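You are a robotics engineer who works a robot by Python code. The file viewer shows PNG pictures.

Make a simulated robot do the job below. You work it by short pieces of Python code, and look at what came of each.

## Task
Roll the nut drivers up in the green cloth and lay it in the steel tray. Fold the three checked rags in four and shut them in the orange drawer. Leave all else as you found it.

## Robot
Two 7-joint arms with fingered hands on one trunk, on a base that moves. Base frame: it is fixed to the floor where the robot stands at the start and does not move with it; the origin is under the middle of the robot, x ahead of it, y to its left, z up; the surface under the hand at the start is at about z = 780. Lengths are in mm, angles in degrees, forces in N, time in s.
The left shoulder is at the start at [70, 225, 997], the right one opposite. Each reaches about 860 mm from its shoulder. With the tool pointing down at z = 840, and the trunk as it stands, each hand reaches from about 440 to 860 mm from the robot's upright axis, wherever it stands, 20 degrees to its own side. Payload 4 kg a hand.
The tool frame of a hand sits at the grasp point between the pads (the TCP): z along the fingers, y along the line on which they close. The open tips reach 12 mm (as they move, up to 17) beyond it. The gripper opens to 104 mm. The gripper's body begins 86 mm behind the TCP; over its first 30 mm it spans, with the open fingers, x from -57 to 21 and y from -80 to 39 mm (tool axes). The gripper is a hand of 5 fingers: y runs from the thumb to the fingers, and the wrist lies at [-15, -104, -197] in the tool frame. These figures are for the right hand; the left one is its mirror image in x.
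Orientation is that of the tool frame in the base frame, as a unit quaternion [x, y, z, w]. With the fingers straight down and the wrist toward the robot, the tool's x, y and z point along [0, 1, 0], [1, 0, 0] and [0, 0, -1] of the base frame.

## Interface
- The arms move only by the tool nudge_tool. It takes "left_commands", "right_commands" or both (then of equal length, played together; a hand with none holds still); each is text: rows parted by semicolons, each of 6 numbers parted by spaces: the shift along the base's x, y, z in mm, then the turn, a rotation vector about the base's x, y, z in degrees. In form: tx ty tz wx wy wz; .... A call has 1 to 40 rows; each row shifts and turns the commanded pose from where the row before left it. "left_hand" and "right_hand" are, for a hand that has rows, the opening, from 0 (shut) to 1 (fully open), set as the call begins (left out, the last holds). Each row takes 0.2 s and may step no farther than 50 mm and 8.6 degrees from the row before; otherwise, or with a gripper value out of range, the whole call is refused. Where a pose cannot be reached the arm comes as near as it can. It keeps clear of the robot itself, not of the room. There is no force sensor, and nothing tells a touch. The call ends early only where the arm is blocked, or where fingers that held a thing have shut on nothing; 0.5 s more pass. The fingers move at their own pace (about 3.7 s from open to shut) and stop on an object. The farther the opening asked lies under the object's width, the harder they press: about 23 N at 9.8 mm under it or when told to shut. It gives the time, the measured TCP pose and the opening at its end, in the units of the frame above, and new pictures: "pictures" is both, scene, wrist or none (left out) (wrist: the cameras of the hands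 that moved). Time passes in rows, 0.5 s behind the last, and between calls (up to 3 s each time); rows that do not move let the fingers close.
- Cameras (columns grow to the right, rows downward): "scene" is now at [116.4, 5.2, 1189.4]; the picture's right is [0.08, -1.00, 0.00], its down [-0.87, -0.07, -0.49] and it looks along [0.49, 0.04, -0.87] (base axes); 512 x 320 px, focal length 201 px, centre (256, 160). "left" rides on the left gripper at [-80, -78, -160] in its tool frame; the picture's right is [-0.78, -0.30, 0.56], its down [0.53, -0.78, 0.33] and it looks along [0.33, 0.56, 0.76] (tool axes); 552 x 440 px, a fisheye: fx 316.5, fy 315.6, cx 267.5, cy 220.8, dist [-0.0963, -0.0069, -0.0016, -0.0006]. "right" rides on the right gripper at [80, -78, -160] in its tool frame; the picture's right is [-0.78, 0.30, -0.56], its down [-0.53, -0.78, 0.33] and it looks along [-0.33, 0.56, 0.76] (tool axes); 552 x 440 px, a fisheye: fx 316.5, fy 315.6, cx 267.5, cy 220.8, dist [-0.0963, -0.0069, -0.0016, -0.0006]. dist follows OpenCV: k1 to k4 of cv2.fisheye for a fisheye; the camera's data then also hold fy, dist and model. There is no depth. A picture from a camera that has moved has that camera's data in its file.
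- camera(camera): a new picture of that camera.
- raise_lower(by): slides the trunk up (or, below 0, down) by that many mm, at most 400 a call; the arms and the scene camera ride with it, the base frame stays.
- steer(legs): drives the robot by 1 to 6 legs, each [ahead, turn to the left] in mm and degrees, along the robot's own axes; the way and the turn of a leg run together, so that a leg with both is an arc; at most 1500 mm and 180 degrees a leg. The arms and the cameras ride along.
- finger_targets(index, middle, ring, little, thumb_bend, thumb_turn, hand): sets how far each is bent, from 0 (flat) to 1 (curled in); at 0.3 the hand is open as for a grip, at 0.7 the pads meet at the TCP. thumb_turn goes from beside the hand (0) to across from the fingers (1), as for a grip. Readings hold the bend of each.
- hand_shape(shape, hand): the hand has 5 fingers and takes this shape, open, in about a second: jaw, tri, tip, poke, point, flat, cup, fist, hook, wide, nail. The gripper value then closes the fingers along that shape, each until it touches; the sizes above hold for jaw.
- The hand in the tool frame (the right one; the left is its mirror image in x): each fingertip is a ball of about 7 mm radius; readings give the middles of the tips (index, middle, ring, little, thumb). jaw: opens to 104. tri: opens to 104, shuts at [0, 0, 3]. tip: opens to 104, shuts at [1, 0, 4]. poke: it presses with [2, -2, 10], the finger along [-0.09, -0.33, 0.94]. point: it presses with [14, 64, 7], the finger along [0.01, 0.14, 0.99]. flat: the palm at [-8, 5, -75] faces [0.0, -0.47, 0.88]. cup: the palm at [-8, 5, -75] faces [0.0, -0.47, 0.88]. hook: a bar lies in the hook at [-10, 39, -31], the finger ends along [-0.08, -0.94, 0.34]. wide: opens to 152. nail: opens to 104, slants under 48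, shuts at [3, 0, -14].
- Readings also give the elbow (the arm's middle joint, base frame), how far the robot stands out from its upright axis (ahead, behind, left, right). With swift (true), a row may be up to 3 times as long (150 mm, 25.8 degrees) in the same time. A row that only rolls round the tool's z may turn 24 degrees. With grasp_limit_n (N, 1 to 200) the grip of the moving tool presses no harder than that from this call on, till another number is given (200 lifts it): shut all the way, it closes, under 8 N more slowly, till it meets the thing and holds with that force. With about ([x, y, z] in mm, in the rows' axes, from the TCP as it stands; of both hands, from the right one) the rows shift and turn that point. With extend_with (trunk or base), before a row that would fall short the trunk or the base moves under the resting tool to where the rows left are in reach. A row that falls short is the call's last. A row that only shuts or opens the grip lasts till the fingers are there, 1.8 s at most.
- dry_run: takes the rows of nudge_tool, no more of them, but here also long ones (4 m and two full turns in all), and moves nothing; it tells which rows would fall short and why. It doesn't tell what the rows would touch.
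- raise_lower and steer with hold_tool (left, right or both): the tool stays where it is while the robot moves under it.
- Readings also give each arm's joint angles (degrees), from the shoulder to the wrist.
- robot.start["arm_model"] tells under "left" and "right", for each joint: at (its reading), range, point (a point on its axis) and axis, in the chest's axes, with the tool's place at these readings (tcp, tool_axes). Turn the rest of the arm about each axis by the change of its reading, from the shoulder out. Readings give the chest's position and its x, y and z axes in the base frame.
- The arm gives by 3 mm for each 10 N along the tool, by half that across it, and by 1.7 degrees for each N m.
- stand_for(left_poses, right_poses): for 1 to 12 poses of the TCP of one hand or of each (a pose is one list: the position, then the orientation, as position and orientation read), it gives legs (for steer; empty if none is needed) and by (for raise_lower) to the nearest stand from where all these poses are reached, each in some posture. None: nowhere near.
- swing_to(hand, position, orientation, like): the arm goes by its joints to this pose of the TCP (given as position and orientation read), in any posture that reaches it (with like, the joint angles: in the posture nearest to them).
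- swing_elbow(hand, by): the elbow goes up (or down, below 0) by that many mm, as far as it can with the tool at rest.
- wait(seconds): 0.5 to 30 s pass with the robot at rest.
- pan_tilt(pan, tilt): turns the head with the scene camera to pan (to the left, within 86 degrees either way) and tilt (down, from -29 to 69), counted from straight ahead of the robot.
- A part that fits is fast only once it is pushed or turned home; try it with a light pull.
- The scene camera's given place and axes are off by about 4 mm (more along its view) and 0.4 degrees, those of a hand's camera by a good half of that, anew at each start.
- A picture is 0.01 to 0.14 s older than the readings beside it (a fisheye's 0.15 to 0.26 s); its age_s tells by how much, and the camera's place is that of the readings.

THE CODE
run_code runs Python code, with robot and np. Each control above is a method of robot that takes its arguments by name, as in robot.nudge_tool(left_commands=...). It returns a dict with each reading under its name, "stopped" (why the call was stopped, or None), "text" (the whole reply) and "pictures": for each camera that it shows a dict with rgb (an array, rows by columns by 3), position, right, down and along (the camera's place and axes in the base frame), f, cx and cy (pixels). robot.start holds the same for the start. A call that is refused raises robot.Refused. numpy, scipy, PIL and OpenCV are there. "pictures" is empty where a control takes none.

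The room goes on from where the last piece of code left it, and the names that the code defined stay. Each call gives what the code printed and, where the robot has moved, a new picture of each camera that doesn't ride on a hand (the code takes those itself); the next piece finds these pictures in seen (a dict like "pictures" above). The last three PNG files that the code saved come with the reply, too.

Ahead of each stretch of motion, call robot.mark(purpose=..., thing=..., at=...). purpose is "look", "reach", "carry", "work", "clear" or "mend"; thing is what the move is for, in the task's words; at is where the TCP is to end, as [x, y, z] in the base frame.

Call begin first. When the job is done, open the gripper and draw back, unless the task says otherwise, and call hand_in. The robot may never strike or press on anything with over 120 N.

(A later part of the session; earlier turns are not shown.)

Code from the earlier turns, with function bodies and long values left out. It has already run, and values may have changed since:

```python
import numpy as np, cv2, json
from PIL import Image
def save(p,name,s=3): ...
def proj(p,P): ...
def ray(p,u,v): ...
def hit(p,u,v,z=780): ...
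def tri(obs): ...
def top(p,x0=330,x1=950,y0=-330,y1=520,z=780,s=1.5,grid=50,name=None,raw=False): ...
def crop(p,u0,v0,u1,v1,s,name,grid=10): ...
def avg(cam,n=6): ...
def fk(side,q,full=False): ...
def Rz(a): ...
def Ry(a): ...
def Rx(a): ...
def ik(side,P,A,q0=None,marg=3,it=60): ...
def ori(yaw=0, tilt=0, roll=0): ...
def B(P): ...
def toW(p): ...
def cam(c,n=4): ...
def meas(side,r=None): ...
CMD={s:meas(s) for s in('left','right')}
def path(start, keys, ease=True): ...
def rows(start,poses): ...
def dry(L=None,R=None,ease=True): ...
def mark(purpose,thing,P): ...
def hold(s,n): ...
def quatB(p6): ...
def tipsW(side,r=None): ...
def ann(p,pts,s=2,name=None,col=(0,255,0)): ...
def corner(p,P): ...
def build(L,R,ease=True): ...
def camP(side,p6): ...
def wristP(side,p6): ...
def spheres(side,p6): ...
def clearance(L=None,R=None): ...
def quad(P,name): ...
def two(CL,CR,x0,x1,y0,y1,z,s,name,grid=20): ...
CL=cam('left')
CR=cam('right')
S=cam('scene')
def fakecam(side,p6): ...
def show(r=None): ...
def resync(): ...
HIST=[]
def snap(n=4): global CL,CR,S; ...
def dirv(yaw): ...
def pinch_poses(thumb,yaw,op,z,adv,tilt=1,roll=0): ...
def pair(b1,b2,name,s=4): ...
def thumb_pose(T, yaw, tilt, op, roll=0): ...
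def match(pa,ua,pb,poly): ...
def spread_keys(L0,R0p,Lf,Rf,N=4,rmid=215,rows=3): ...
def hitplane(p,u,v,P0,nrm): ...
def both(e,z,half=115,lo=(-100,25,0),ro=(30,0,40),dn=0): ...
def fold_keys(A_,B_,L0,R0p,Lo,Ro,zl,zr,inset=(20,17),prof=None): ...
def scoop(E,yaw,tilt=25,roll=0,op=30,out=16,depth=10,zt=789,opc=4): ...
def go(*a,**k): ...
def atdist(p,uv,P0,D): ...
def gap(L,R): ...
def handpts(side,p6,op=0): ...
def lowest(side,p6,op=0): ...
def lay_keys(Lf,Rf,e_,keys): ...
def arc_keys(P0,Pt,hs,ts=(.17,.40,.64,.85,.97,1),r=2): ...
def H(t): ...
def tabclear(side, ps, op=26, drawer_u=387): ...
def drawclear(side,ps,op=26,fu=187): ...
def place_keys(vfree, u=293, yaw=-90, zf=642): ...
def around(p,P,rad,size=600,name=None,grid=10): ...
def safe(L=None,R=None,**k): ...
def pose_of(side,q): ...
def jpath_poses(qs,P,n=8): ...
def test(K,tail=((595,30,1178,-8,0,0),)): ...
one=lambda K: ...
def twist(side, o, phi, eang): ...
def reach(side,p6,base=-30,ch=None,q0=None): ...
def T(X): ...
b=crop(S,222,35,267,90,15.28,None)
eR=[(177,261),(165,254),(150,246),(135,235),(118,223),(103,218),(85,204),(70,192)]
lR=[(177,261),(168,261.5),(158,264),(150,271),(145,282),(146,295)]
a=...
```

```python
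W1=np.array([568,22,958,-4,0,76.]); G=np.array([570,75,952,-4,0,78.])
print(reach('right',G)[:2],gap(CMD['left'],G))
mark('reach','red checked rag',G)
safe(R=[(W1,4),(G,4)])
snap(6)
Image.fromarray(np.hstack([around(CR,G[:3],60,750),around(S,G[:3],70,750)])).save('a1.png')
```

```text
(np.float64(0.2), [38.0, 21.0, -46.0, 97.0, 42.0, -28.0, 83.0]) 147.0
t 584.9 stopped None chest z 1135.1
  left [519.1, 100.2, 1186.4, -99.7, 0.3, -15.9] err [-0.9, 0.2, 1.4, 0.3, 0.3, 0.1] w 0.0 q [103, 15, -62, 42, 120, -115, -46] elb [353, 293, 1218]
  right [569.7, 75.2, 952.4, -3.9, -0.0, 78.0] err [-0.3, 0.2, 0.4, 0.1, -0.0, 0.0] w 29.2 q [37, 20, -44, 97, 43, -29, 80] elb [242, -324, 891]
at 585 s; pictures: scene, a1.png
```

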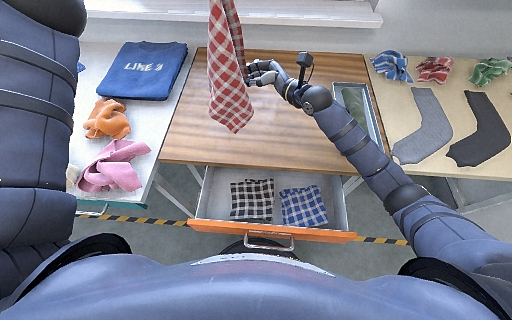

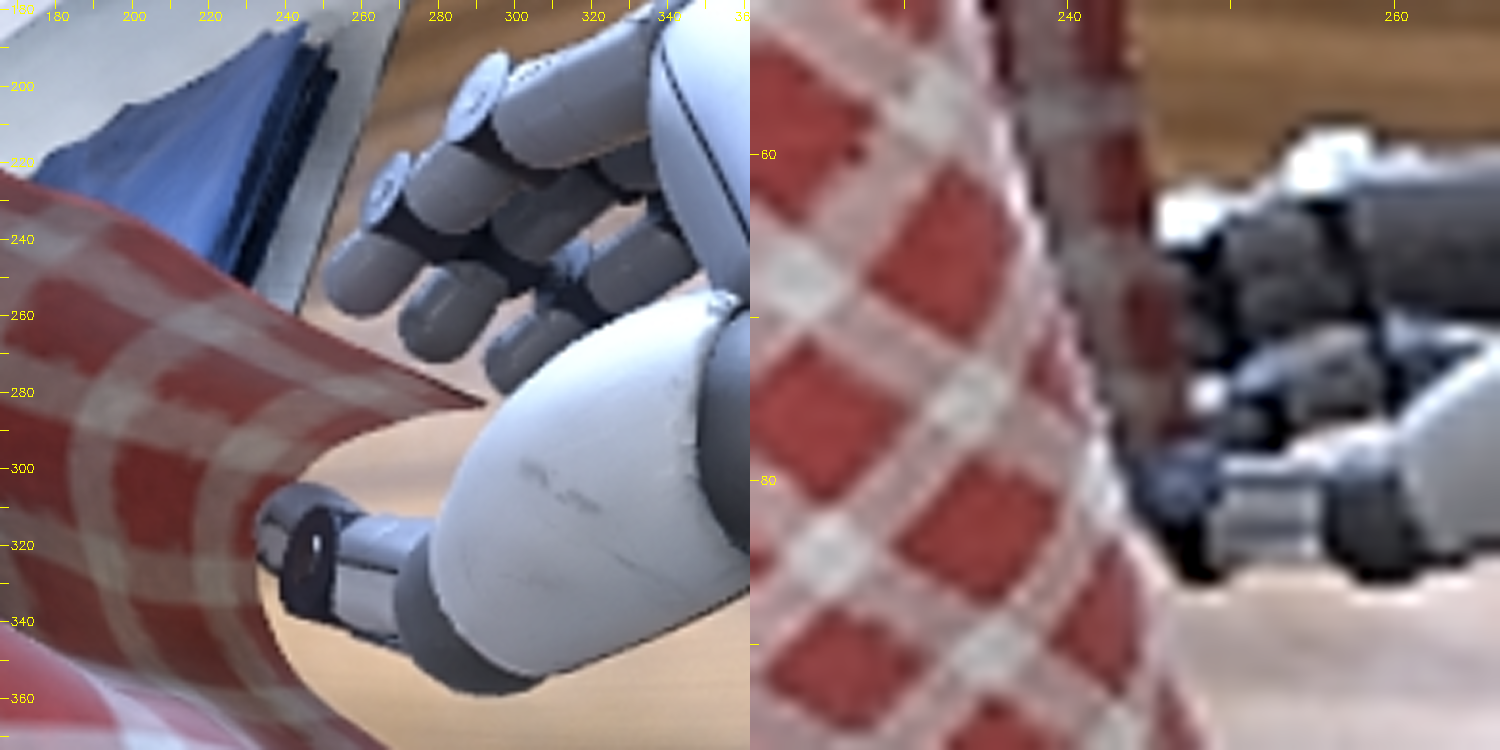

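```python
CRp=H(583)[2] if False else [x for x in HIST if x[0]<584][-1][2]
m=meas('right'); A=ori(*m[3:])
for nm,a,b in [('corner',(177,261),(292,283.5)),('x1',(161,256),(259,276)),('x2',(132,243),(219,262)),('x3',(143,263),(230,298))]:
    X,r=tri([(CRp,*a),(CR,*b)]); print(nm,X,r,(A.T@(X-m[:3])).round(1))
safe(R=[(G+[1,0,0,0,0,0],7)],rh=0,grasp_limit_n=12)
snap(6)
Image.fromarray(np.hstack([around(CR,G[:3],60,750),around(S,G[:3],70,750)])).save('a1.png')
```

```text
corner [575.4  70.4 931.4] [0.3 0.3] [-21.5   6.    0. ]
x1 [579.5  95.  938.3] [2.1 2.1] [-9.6  8.4 22.9]
x2 [564.7  85.2 978.7] [1.1 1.1] [27.7 -5.7  4. ]
x3 [567.2 121.6 938.5] [0.4 0.4] [-4.  -5.6 48. ]
t 587.4 stopped None chest z 1135.1
  left [519.2, 100.1, 1186.3, -99.7, 0.3, -15.9] err [-0.8, 0.1, 1.3, 0.3, 0.3, 0.1] w 0.0 q [103, 15, -62, 42, 120, -115, -46] elb [353, 293, 1218]
  right [570.8, 75.1, 952.3, -3.9, -0.0, 78.0] err [-0.2, 0.1, 0.3, 0.1, -0.0, 0.0] w 0.0 q [37, 20, -44, 97, 43, -29, 80] elb [243, -324, 891]
at 588 s; pictures: scene, a1.png
```

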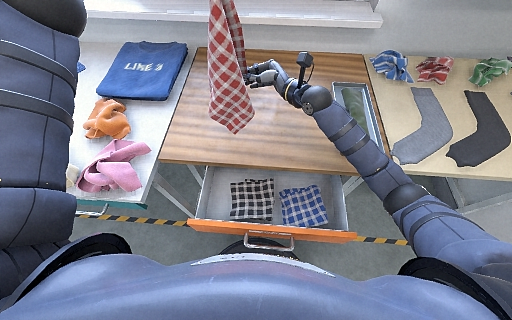

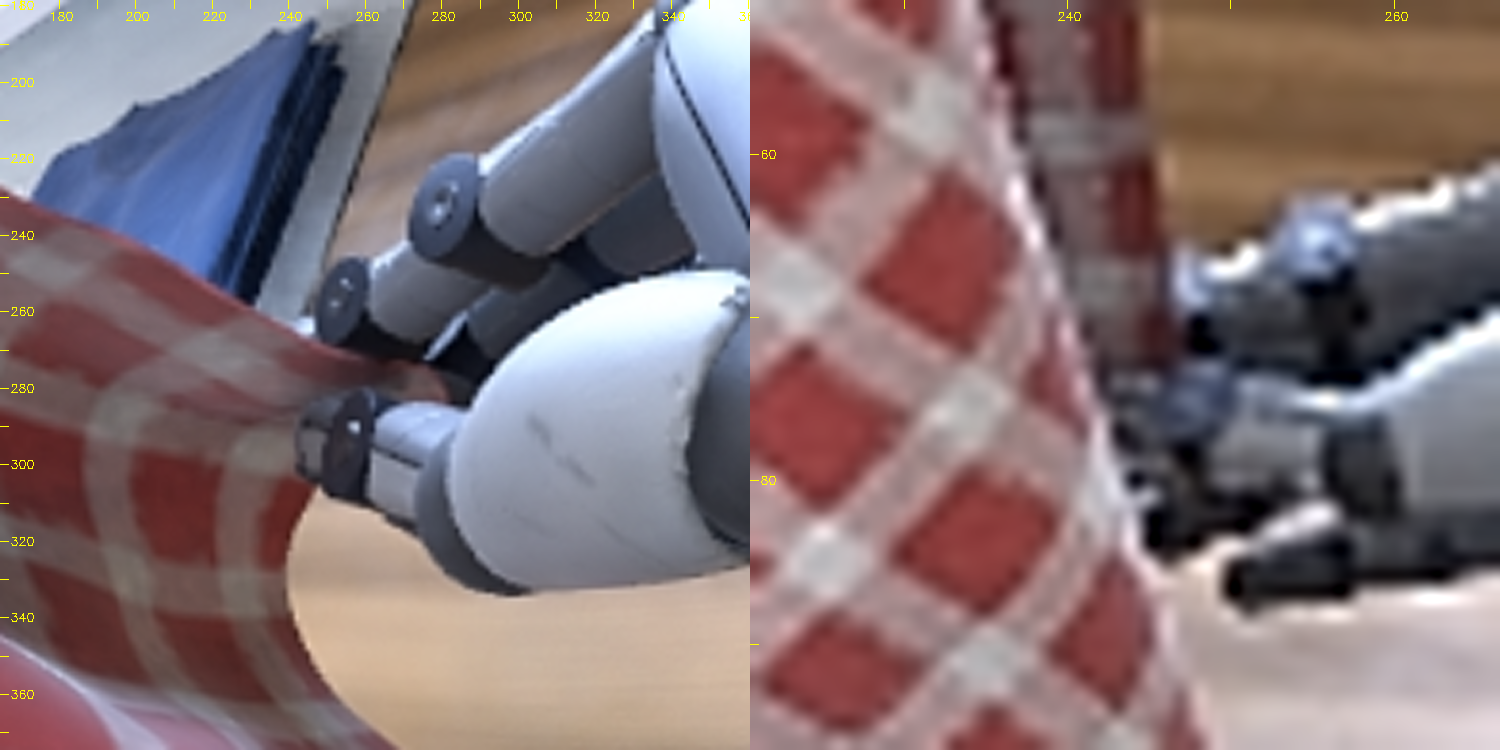

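```python
resync()
for o in [(-102,28,0),(-105,35,10),(-110,30,10),(-95,40,15)]: print(o,twist('left',o,-90,-20),reach('left',(590,135,1090,*o))[:2],reach('left',(620,135,805,*o))[:2],reach('left',(430,135,895,*o))[:2])
L0=CMD['left'].copy(); R0p=CMD['right'].copy()
Lf=np.array([580,135,1092,-102,30,5.]); Rf=np.array([580,-103,1092,0,0,2.])
KL,KR=spread_keys(L0,R0p,Lf,Rf,N=5,rmid=230,rows=3)
for i,dz in enumerate([2,10,16,12,0]): KL[i][0][2]+=dz*(i>0)*.8; KR[i][0][2]+=dz
for a,b in zip(KL,KR): print(a[0].round(),b[0].round(),gap(a[0],b[0]))
dry(KL,KR)
```

```text
(-102, 28, 0) (-71, 60) (np.float64(0.0), [86.0, 24.0, -52.0, 40.0, 125.0, -100.0, -74.0]) (np.float64(73.2), [65.0, 19.0, -56.0, 28.0, 120.0, -89.0, -103.0]) (np.float64(0.0), [48.0, 50.0, -50.0, 94.0, 126.0, -74.0, -75.0])
(-105, 35, 10) (-67, 52) (np.float64(0.1), [79.0, 29.0, -47.0, 51.0, 129.0, -92.0, -77.0]) (np.float64(25.3), [76.0, 1.0, -54.0, 5.0, 122.0, -104.0, -132.0]) (np.float64(0.0), [40.0, 52.0, -45.0, 96.0, 132.0, -68.0, -86.0])
(-110, 30, 10) (-62, 55) (np.float64(0.1), [83.0, 26.0, -49.0, 44.0, 126.0, -99.0, -81.0]) (np.float64(203.7), [75.0, 3.0, -55.0, 5.0, 118.0, -103.0, -132.0]) (np.float64(0.0), [45.0, 50.0, -48.0, 95.0, 128.0, -73.0, -85.0])
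(-95, 40, 15) (-71, 55) (np.float64(0.0), [69.0, 38.0, -43.0, 71.0, 128.0, -72.0, -71.0]) (np.float64(0.1), [55.0, 22.0, -44.0, 33.0, 129.0, -79.0, -112.0]) (np.float64(0.2), [29.0, 58.0, -40.0, 105.0, 136.0, -51.0, -91.0])
[ 528.  112. 1182. -100.    6.  -12.] [576.  34. 968.  -3.  -0.  63.] 133.0
[ 539.  129. 1176. -101.   12.   -8.] [579. -11. 999.  -2.  -0.  48.] 135.0
[ 553.  142. 1156. -101.   18.   -3.] [ 579.  -53. 1039.   -2.   -0.   32.] 148.0
[ 5.670e+02  1.440e+02  1.124e+03 -1.020e+02  2.400e+01  1.000e+00] [ 5.790e+02 -8.300e+01  1.072e+03 -1.000e+00 -0.000e+00  1.700e+01] 158.0
[ 580.  135. 1092. -102.   30.    5.] [ 580. -103. 1092.    0.    0.    2.] 157.0
{'left': array([14. ,  2.8]), 'right': array([20. ,  5.9])}
every row is in reach
left fingertips at the last pose, as now bent (base frame): [[525.0, 267.0, 1090.0], [541.0, 268.0, 1091.0], [558.0, 274.0, 1093.0], [571.0, 279.0, 1107.0], [532.0, 277.0, 1085.0]]
right fingertips at the last pose, as now bent (base frame): [[588.0, 49.0, 1089.0], [591.0, 29.0, 1087.0], [594.0, 13.0, 1092.0], [600.0, -1.0, 1103.0], [580.0, 39.0, 1090.0]]
at 588 s; pictures: scene
```

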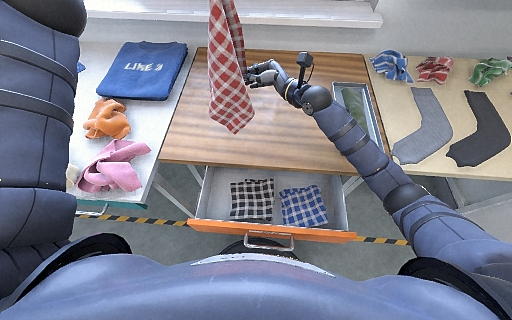

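```python
mark('work','red checked rag',Lf)
safe(KL,KR)
```

```text
t 592.0 stopped None chest z 1133.7
  left [580.1, 134.7, 1092.1, -102.2, 29.9, 4.9] err [0.1, -0.3, 0.1, -0.2, -0.1, -0.1] w 0.0 q [81, 30, -49, 53, 126, -93, -71] elb [334, 375, 1100]
  right [579.5, -103.3, 1092.5, 0.5, 0.3, 1.8] err [-0.5, -0.3, 0.5, 0.5, 0.3, -0.2] w 0.0 q [88, 27, -59, 93, 57, -99, 54] elb [344, -361, 1134]
at 592 s; pictures: scene
```

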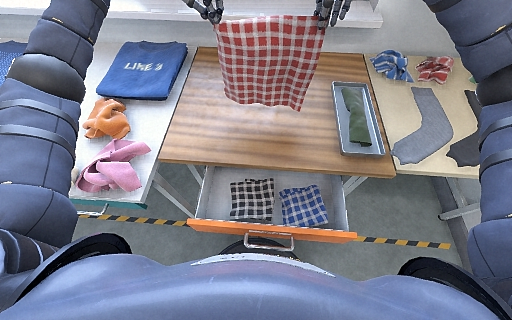

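```python
snap(5)
Image.fromarray(np.hstack([ann(CL,[],1.5),ann(CR,[],1.5)])).save('a1.png')
crop(S,180,0,360,140,6,'a2.png');
```

```text
at 594 s; pictures: a1.png, a2.png
```

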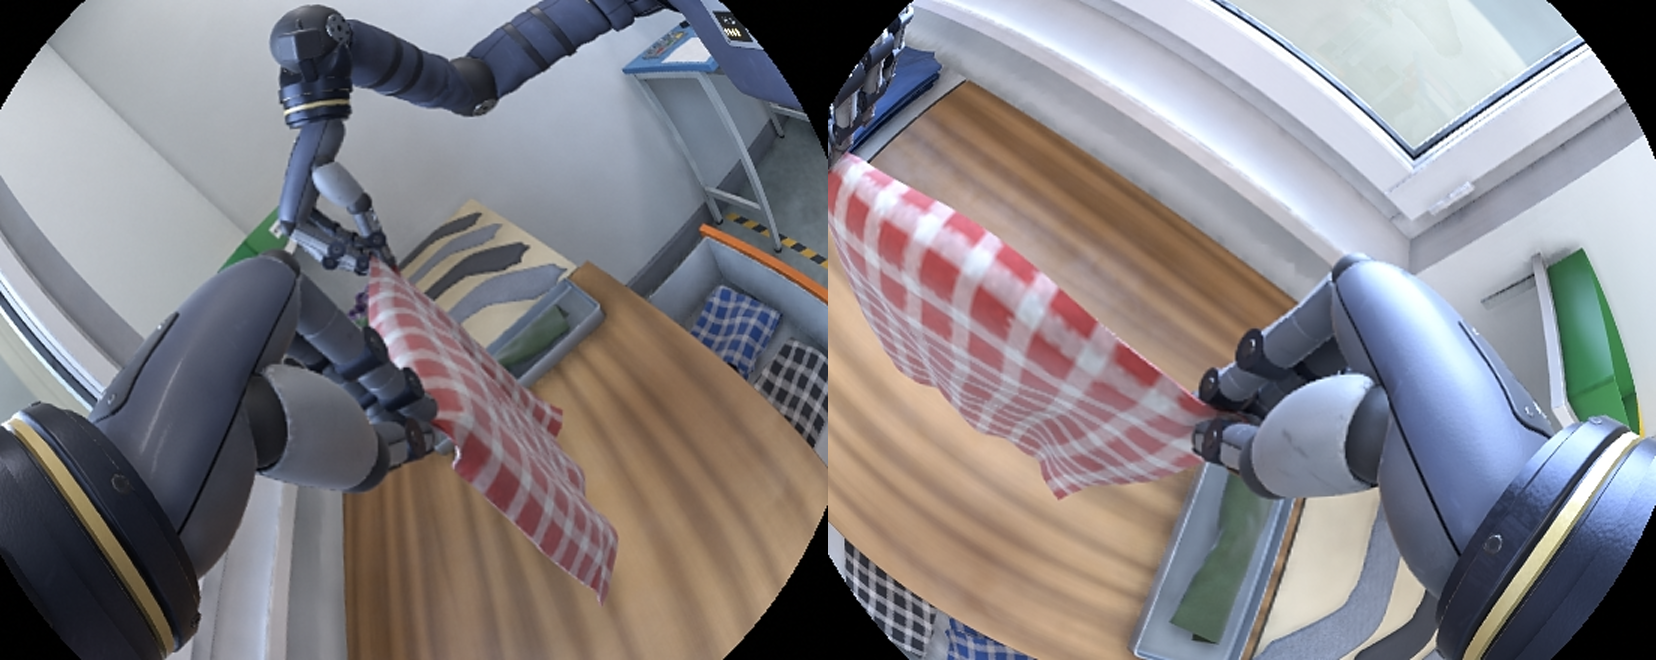

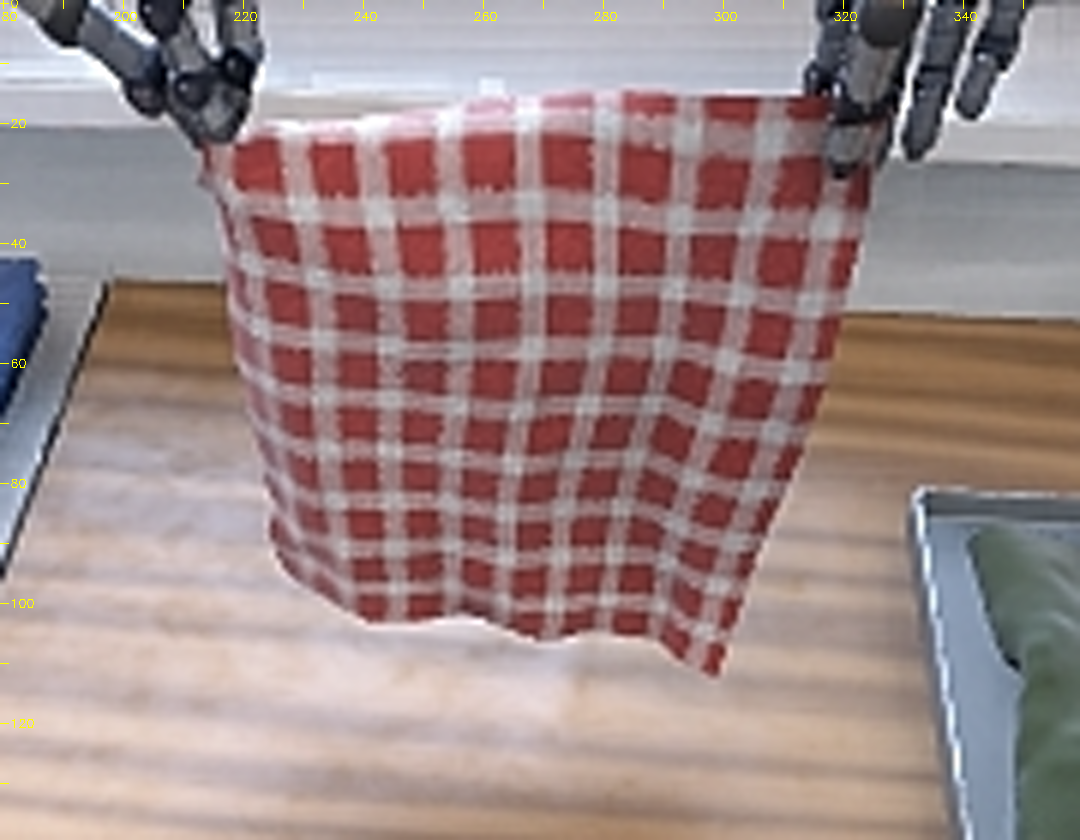

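```python
print('BR',tri([(S,299,112.3),(CR,155,332),(CL,374,272)]))
print('BL',tri([(S,224.3,91),(CL,402,402)]))
poly=[(402,402),(407,380),(411,358),(403,345),(390,330),(388,315),(378,302),(370,290),(374,272)]
for a in [(241,103.5),(255,102),(270,106),(285,105.5)]: m_=match(S,a,CL,poly); print(a,m_[0],m_[1])
```

```text
BR (array([549.4, -99.3, 836.5]), array([2.4, 1.5, 1.3]))
BL (array([599. , 149.9, 860.9]), array([0.8, 0.8]))
(241, 103.5) [584.8  96.1 822.7] 0.0
(255, 102) [572.7  47.2 845.3] 0.0
(270, 106) [569.6  -2.7 834.5] 0.0
(285, 105.5) [571.2 -51.4 839. ] 0.1
at 594 s; pictures: none, as the robot has not moved
```

```python
Lk=[((606,135,1068,-102,30,5),4),((612,135,1042,-100,28,3),2),((574,135,1022,-96,28,0),2),((526,135,984,-92,28,0),3),((468,135,930,-90,28,0),3),((418,135,898,-90,28,0),4)]
Rk=[((606,-103,1072,0,4,2),4),((612,-103,1051,0,8,2),2),((572,-103,1035,3,10,2),2),((522,-103,996,6,8,2),3),((464,-103,938,11,4,2),3),((414,-103,900,16,0,2),4)]
KL=[(np.array(p,float),n) for p,n in Lk]; KR=[(np.array(p,float),n) for p,n in Rk]
for a,b in zip(KL,KR): print(np.linalg.norm(a[0][:3]-b[0][:3]).round(1),end=' ')
mark('work','red checked rag',KL[-1][0])
safe(KL,KR)
snap(5)
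Image.fromarray(np.hstack([top(S,380,700,-190,200,782,2.2,20),top(CR,380,700,-190,200,782,2.2,20)])).save('a1.png')
crop(S,180,60,360,180,6,'a2.png');
```

```text
238.0 238.2 238.4 238.3 238.2 238.0 t 597.9 stopped None chest z 1135.0
  left [417.9, 134.3, 898.5, -90.6, 27.8, 0.2] err [-0.1, -0.7, 0.5, -0.6, -0.2, 0.2] w 0.0 q [42, 57, -48, 106, 123, -60, -66] elb [179, 494, 1001]
  right [413.7, -102.8, 900.4, 16.1, 0.3, 1.9] err [-0.3, 0.2, 0.4, 0.1, 0.3, -0.1] w 0.0 q [62, 46, -69, 134, 44, -86, 65] elb [260, -451, 1030]
at 598 s; pictures: scene, a1.png, a2.png
```

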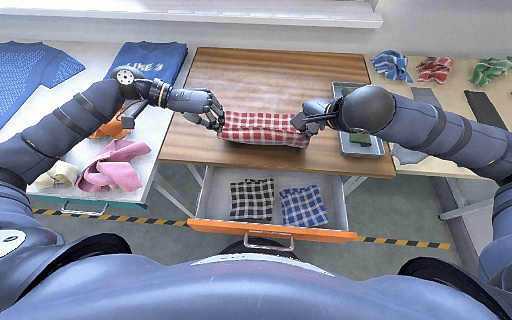

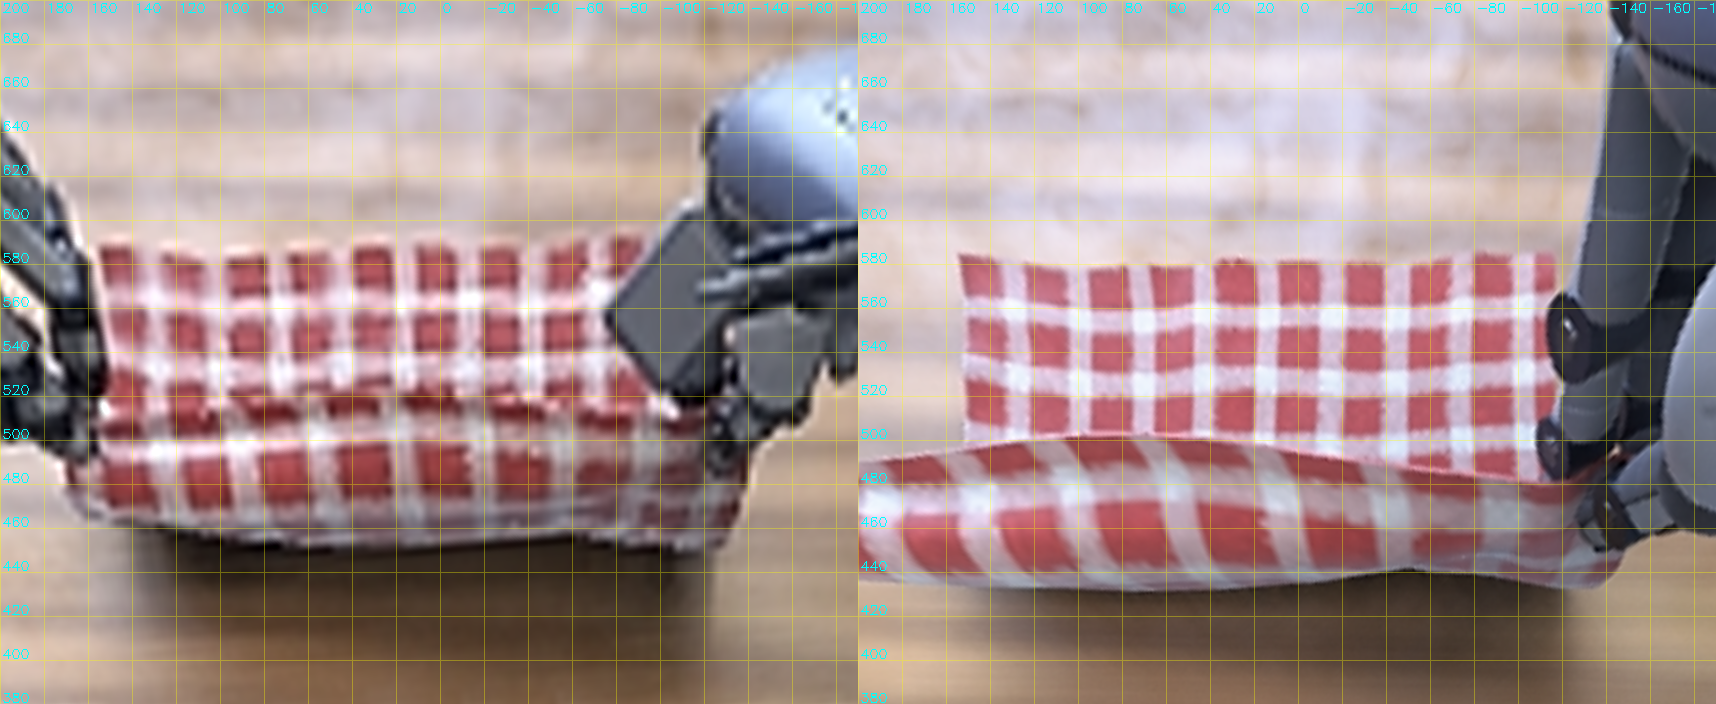

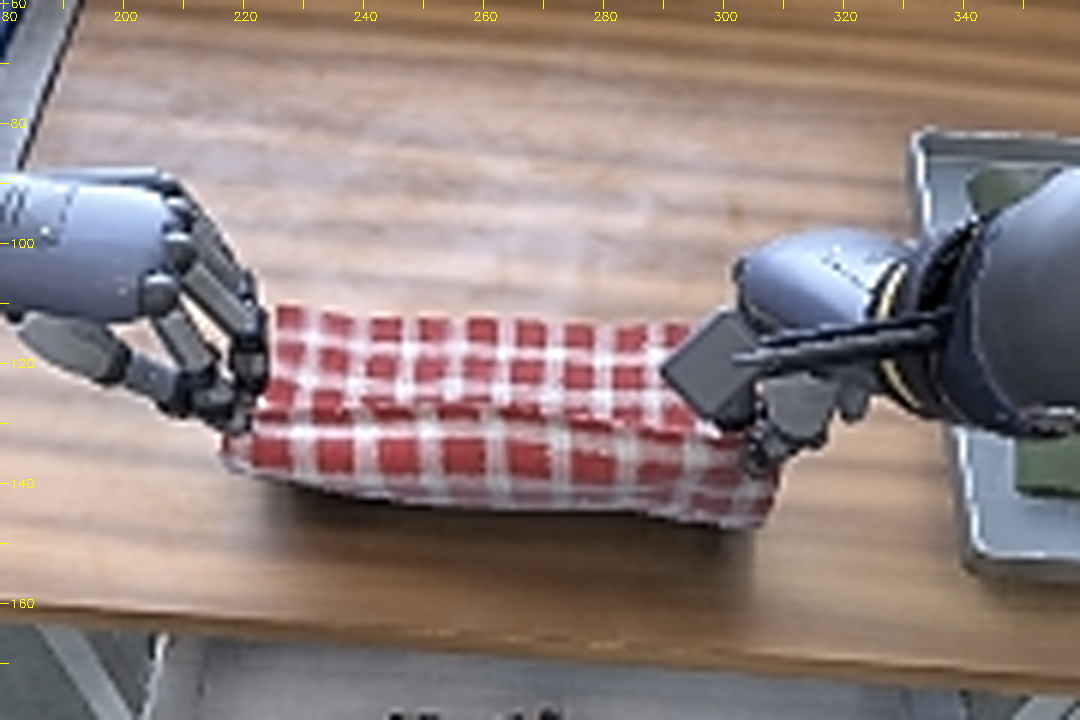

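```python
L0=CMD['left'].copy(); R0p=CMD['right'].copy()
Lt=(584,138,800,-92,34,8); Rt=(575,-100,799,4,-20,2)
KL=arc_keys(L0,Lt,(112,106,90,62,35,20)); KR=arc_keys(R0p,Rt,(112,106,90,62,34,19))
for a,b in zip(KL,KR): print(np.linalg.norm(a[0][:3]-b[0][:3]).round(1),gap(a[0],b[0]),end=' | ')
print(lowest('left',np.array(Lt,float),0),lowest('left',np.array(Lt,float),20),lowest('right',np.array(Rt,float),0))
mark('work','red checked rag',Lt)
safe(KL,KR)
snap(5)
two(CL,CR,410,650,-170,200,786,2.3,'a1.png')
crop(S,200,80,340,170,8,'a2.png');
```

```text
238.0 176.0 | 238.1 172.0 | 238.1 165.0 | 238.1 160.0 | 238.2 158.0 | 238.2 157.0 | 786.1 780.5 785.5
t 600.9 stopped None chest z 1134.6
  left [583.6, 138.1, 800.6, -92.2, 33.9, 8.0] err [-0.4, 0.1, 0.6, -0.2, -0.1, -0.0] w 0.0 q [50, 29, -46, 51, 123, -74, -99] elb [275, 375, 955]
  right [574.7, -99.2, 799.8, 4.4, -19.5, 2.0] err [-0.3, 0.8, 0.8, 0.4, 0.5, 0.0] w 0.0 q [65, 25, -71, 78, 55, -79, 46] elb [325, -344, 1012]
at 601 s; pictures: scene, a1.png, a2.png
```

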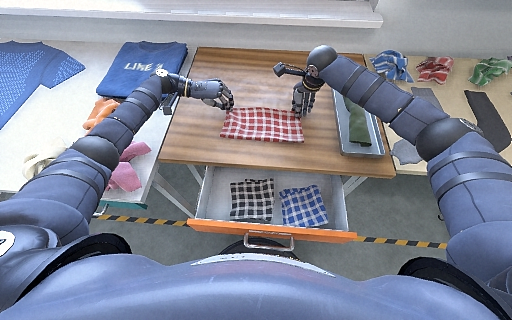

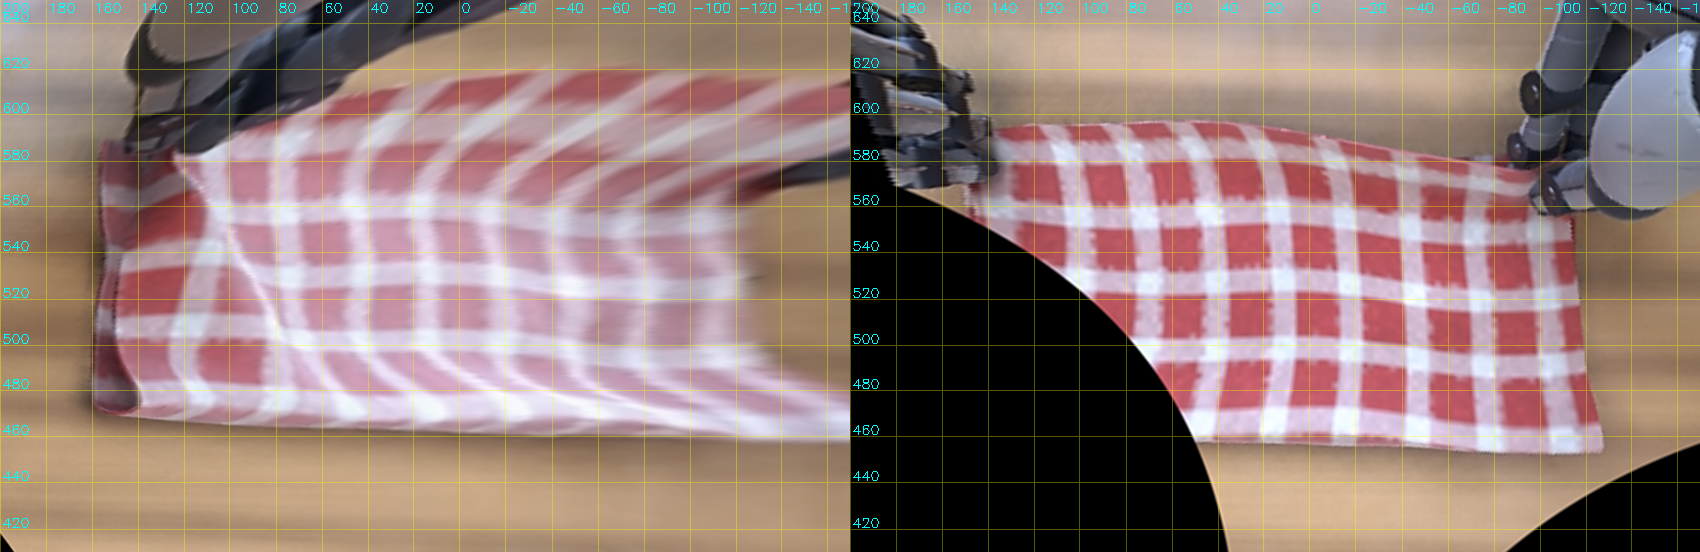

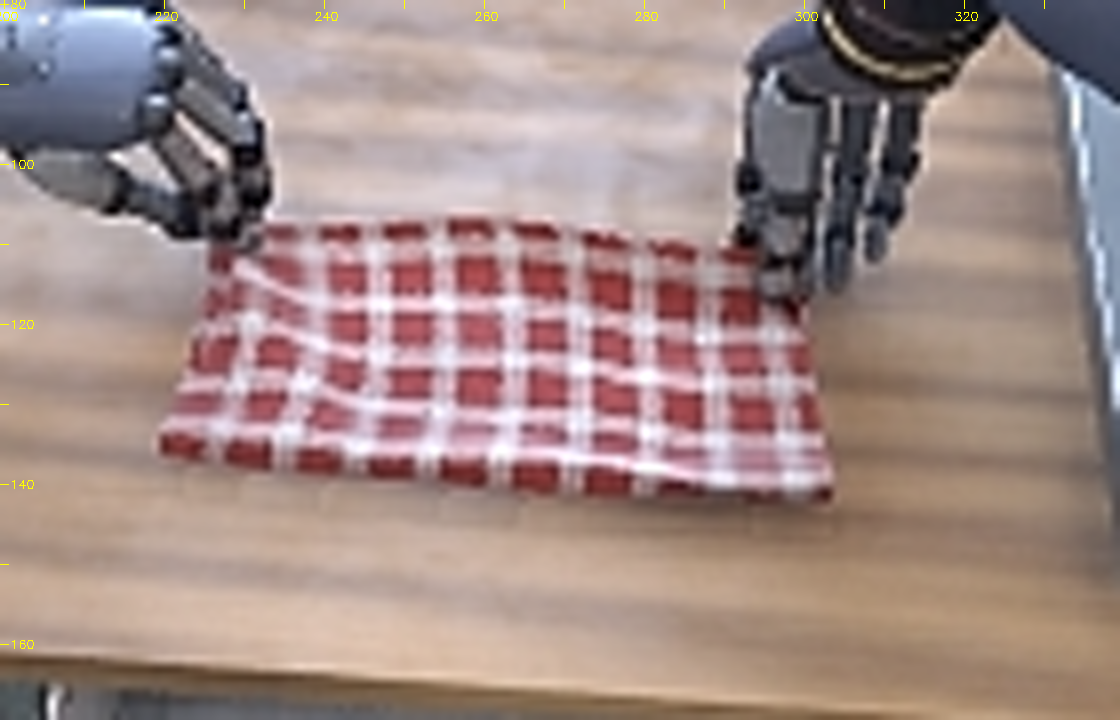

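```python
L0=CMD['left'].copy(); R0p=CMD['right'].copy()
P0,P1=pinch_poses((465-15,122),0,32,793.2,12,tilt=4)
KL=[(L0+[2,3,9,0,0,0],3),(L0+[6,22,32,2,-4,0],3),(np.array([575,240,895,-50,14,-20.]),6),(np.array([570,290,960,0,0,-55.]),7)]
KR=[(R0p+[5,-3,2,0,0,0],3),(R0p+[16,-14,28,0,4,0],3),(np.array([540,-50,875,4,-4,2.]),4),(np.array([485,70,862,2,2,0.]),5),(P0+[0,0,32,0,0,0],4)]
print(clearance(KL,KR), reach('right',P0)[:2], tabclear('left',build(KL,KR)[0]['left']))
mark('reach','red checked rag',P0)
safe(KL,KR,lh=24,rh=32)
snap(5)
two(CL,CR,410,650,-140,220,786,2.3,'a1.png')
```

```text
[157, 157, 157, 157, 160, 167, 175, 182, 187, 192, 196, 199, 202, 202, 197, 185, 171, 164, 163, 167, 161, 153, 148, 145, 145] (np.float64(0.0), [61.0, -0.0, -86.0, 90.0, 20.0, -91.0, 86.0]) [0, 2, 4, 7, 12, 18, 24, 31, 39, 47, 55, 64, 73, 82, 91, 100, 108, 115, 121, 128, 133, 137, 140, 143, 145]
t 606.1 stopped None chest z 1134.0
  left [569.3, 289.9, 960.6, -0.4, 0.2, -55.2] err [-0.7, -0.1, 0.6, -0.4, 0.2, -0.2] w 24.1 q [54, 67, -54, 87, 122, -42, 14] elb [161, 523, 1059]
  right [473.1, 122.6, 825.9, 0.5, 4.3, 0.1] err [-0.4, 0.6, 0.7, 0.5, 0.3, 0.1] w 30.3 q [64, 0, -84, 93, 22, -95, 86] elb [339, -203, 989]
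at 606 s; pictures: scene, a1.png
```

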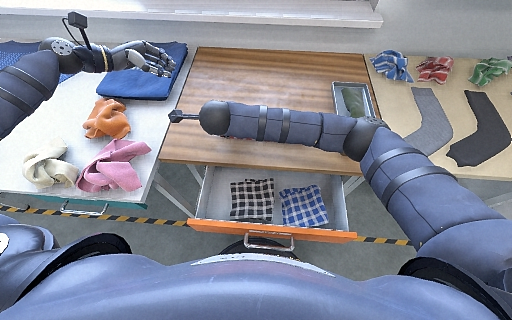

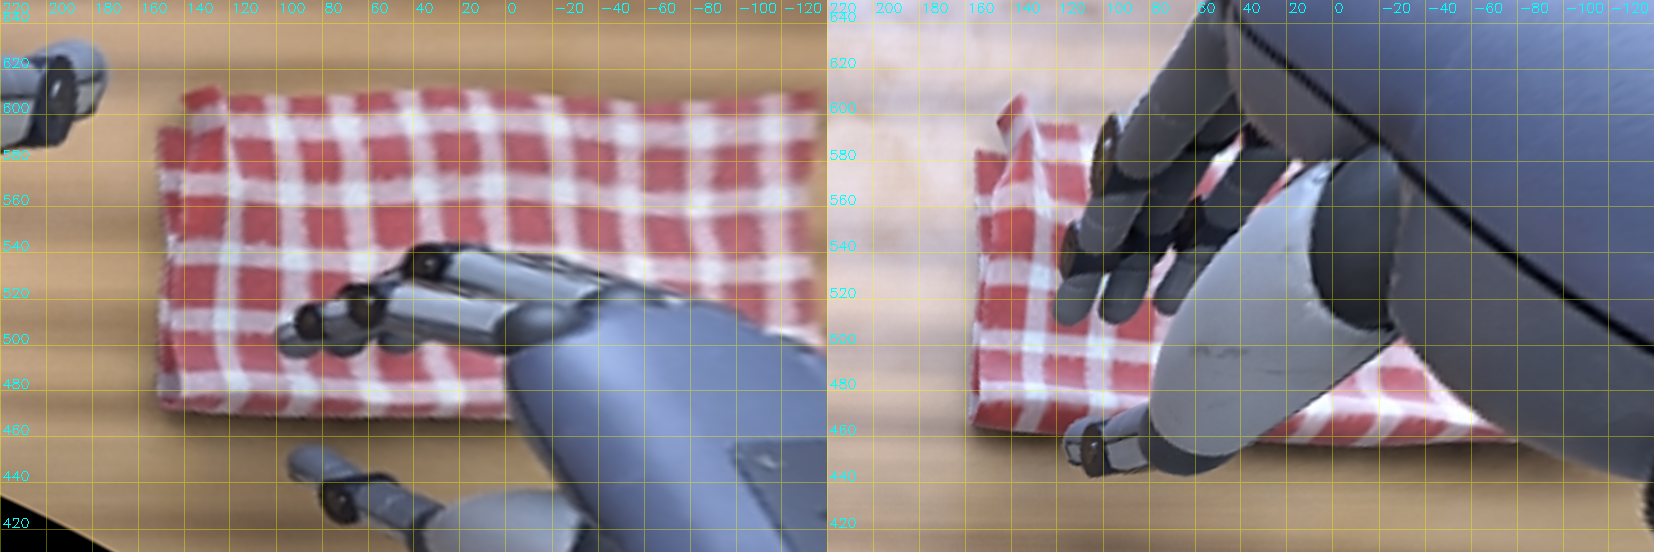

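```python
P0,P1=pinch_poses((448.5,122),0,32,793.2,12,tilt=4)
mark('reach','red checked rag',P1)
safe(R=[(P0,3)],rh=33)
safe(R=[(P1,6),(P1,2)],rh=0,grasp_limit_n=14,ease=False)
snap(5)
Image.fromarray(np.hstack([around(CR,P1[:3],70,750),around(CL,P1[:3],70,750)])).save('a1.png')
```

```text
t 607.1 stopped None chest z 1135.2
  left [569.4, 289.7, 960.3, -0.5, 0.1, -55.1] err [-0.6, -0.3, 0.3, -0.5, 0.1, -0.1] w 24.1 q [54, 67, -54, 87, 122, -42, 14] elb [161, 523, 1060]
  right [471.8, 122.9, 794.6, 0.5, 4.3, 0.1] err [-0.2, 0.9, 1.4, 0.5, 0.3, 0.1] w 30.3 q [61, 0, -87, 90, 20, -91, 88] elb [333, -204, 978]
t 609.1 stopped None chest z 1135.1
  left [568.9, 289.9, 960.4, -0.5, 0.2, -55.3] err [-1.1, -0.1, 0.4, -0.5, 0.2, -0.3] w 24.1 q [54, 67, -54, 87, 123, -42, 14] elb [161, 523, 1060]
  right [483.2, 122.4, 794.6, 0.5, 4.3, 0.1] err [-0.8, 0.4, 1.4, 0.5, 0.3, 0.1] w 0.0 q [62, 0, -87, 89, 20, -90, 86] elb [334, -203, 980]
at 610 s; pictures: scene, a1.png
```

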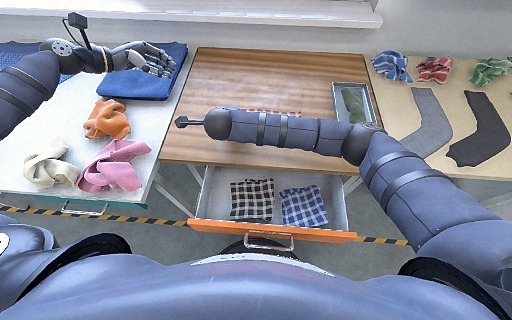

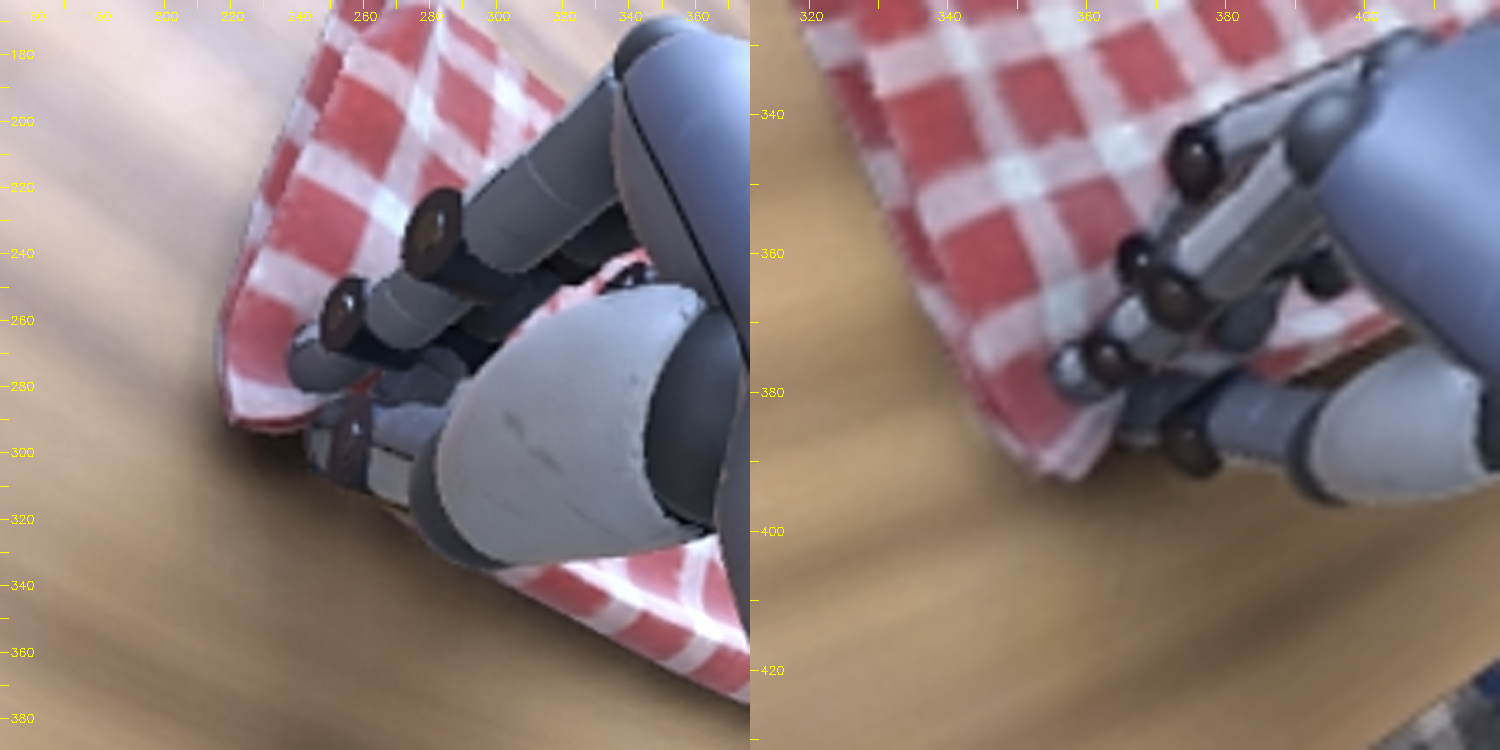

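```python
mark('work','red checked rag',(604,5,1078))
safe(R=[(np.array([488,117,836,0,4,2.]),3)])
snap(4); P=meas('right')[:3]
Image.fromarray(np.hstack([around(CR,P,80,750),around(CL,P,90,750)])).save('a1.png')
```

```text
t 610.6 stopped None chest z 1134.7
  left [569.4, 289.7, 960.3, -0.5, 0.1, -55.1] err [-0.6, -0.3, 0.3, -0.5, 0.1, -0.1] w 24.1 q [54, 67, -54, 87, 122, -42, 14] elb [161, 523, 1060]
  right [487.8, 117.2, 836.4, 0.2, 4.1, 1.9] err [-0.2, 0.2, 0.4, 0.2, 0.1, -0.1] w 0.0 q [65, 2, -83, 93, 24, -92, 85] elb [343, -213, 998]
at 611 s; pictures: scene, a1.png
```

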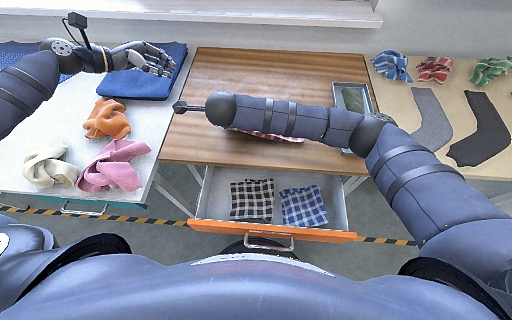

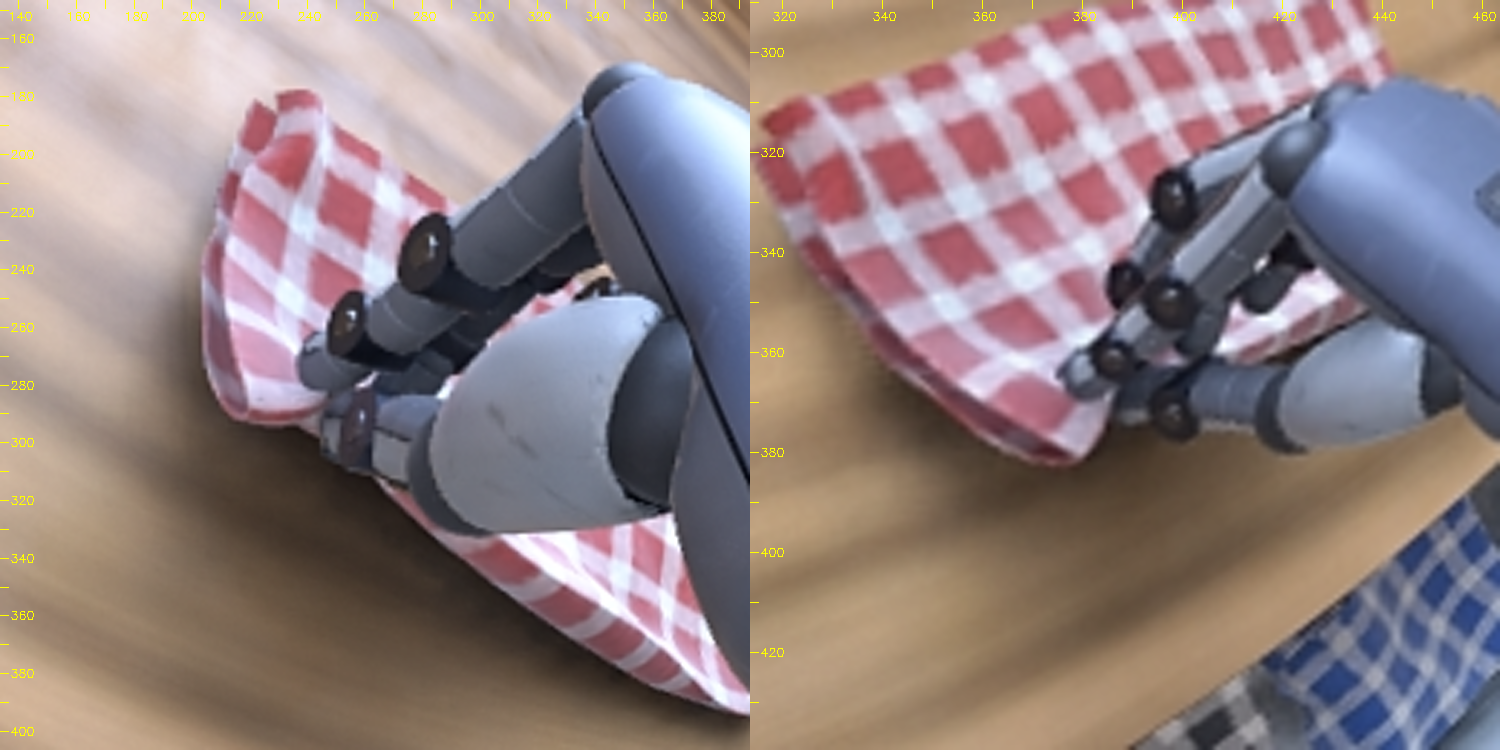

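```python
KR=[(np.array([525,75,930,-12,2,14.]),4),(np.array([572,28,1020,-32,0,30.]),4),(np.array([602,5,1078,-46,0,38.]),4)]
KL=[(CMD['left'].copy(),4),(np.array([560,195,990,12,0,-64.]),8)]
print(clearance(KL,KR))
safe(KL,KR,lh=56)
```

```text
[144, 154, 172, 193, 205, 217, 225, 219, 211, 205, 201, 200]
t 613.8 stopped None chest z 1134.0
  left [559.4, 194.1, 990.3, 12.0, 0.0, -64.3] err [-0.6, -0.9, 0.3, -0.0, 0.0, -0.3] w 54.8 q [62, 69, -69, 109, 80, -18, 73] elb [162, 527, 1077]
  right [601.2, 5.8, 1078.6, -45.9, 0.3, 38.0] err [-0.8, 0.8, 0.6, 0.1, 0.3, 0.0] w 0.0 q [80, 13, -62, 97, 29, -104, 119] elb [364, -283, 1087]
at 614 s; pictures: scene
```

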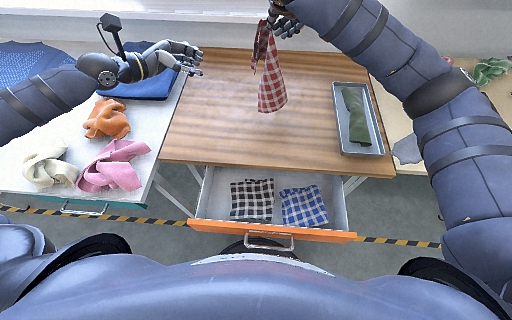

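```python
snap(8)
Image.fromarray(np.hstack([ann(CL,[],1.5),ann(CR,[],1.5)])).save('a1.png')
crop(S,220,0,310,125,8,'a2.png');
```

```text
at 619 s; pictures: a1.png, a2.png
```

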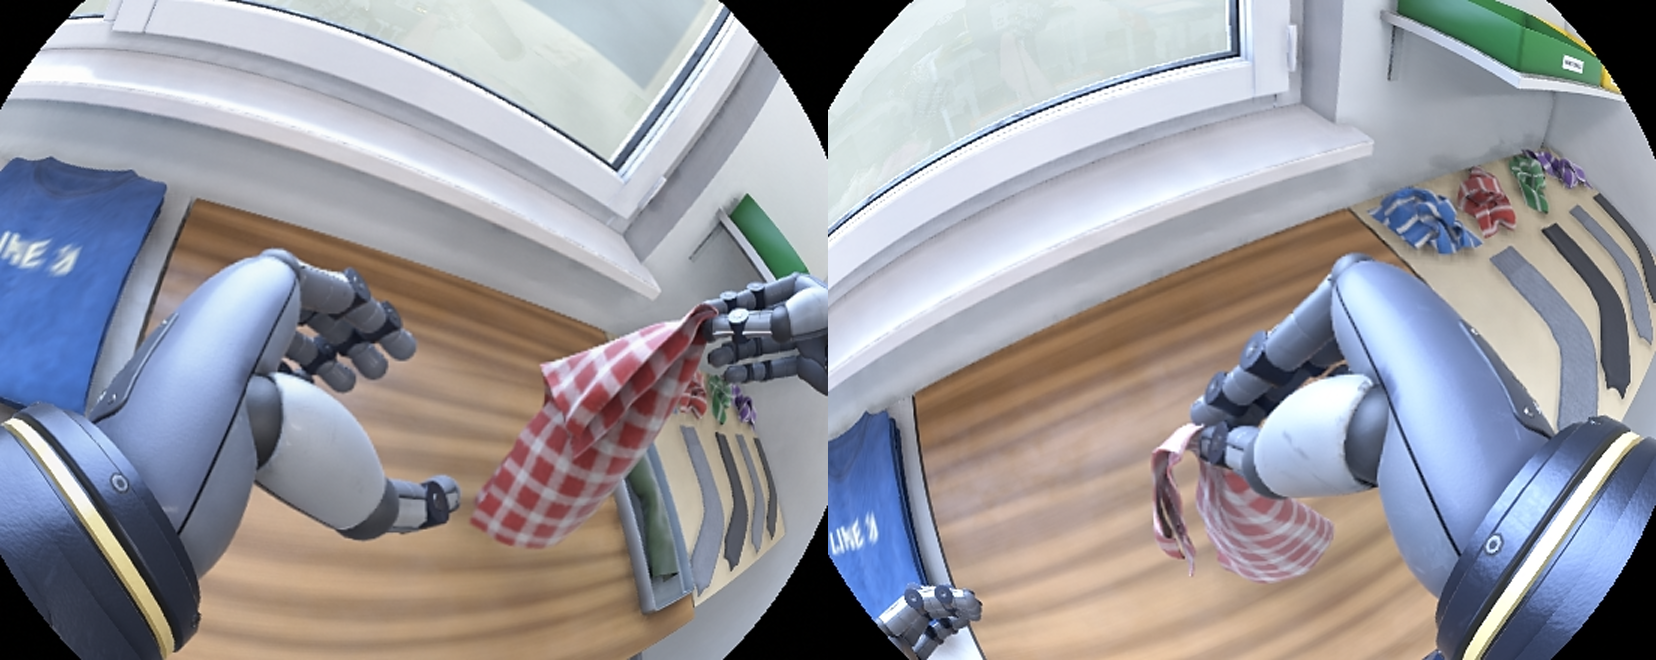

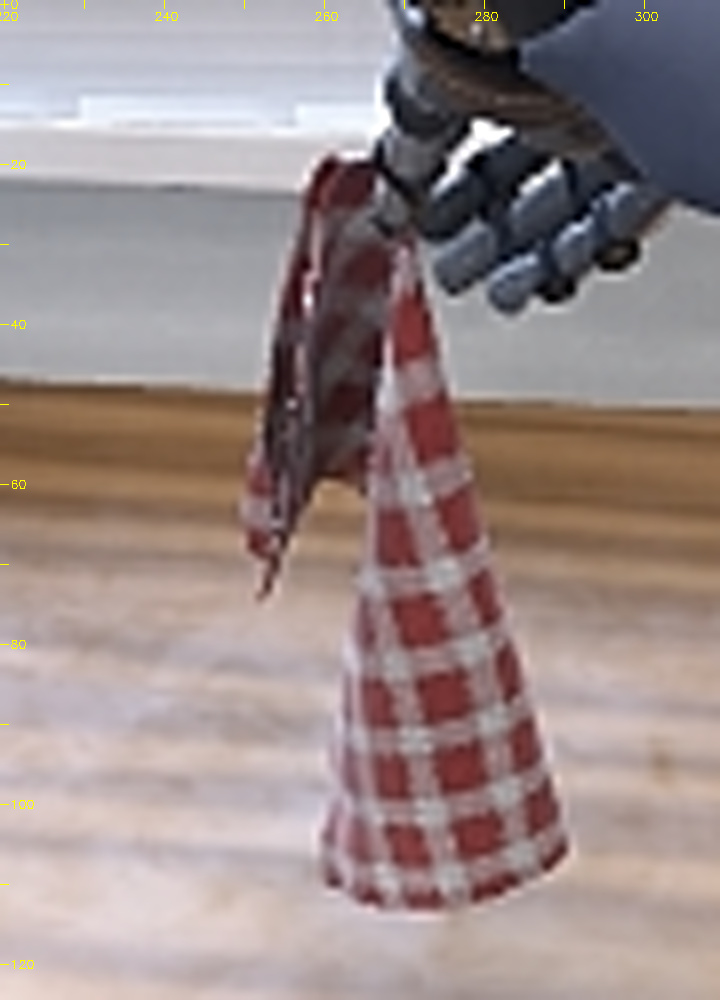

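```python
snap(8)
a=crop(CL,340,190,490,320,6.5,None); b=crop(CR,190,270,320,400,6.5,None)
Image.fromarray(np.hstack([a,b])).save('a1.png')
c2=tri([(S,251.5,74.5),(CR,243,384)]); print(c2,proj(CL,c2[0]))
```

```text
(array([563.4,  55. , 956.9]), array([0.7, 0.7])) [382.97678795 309.73562287]
at 619 s; pictures: a1.png
```

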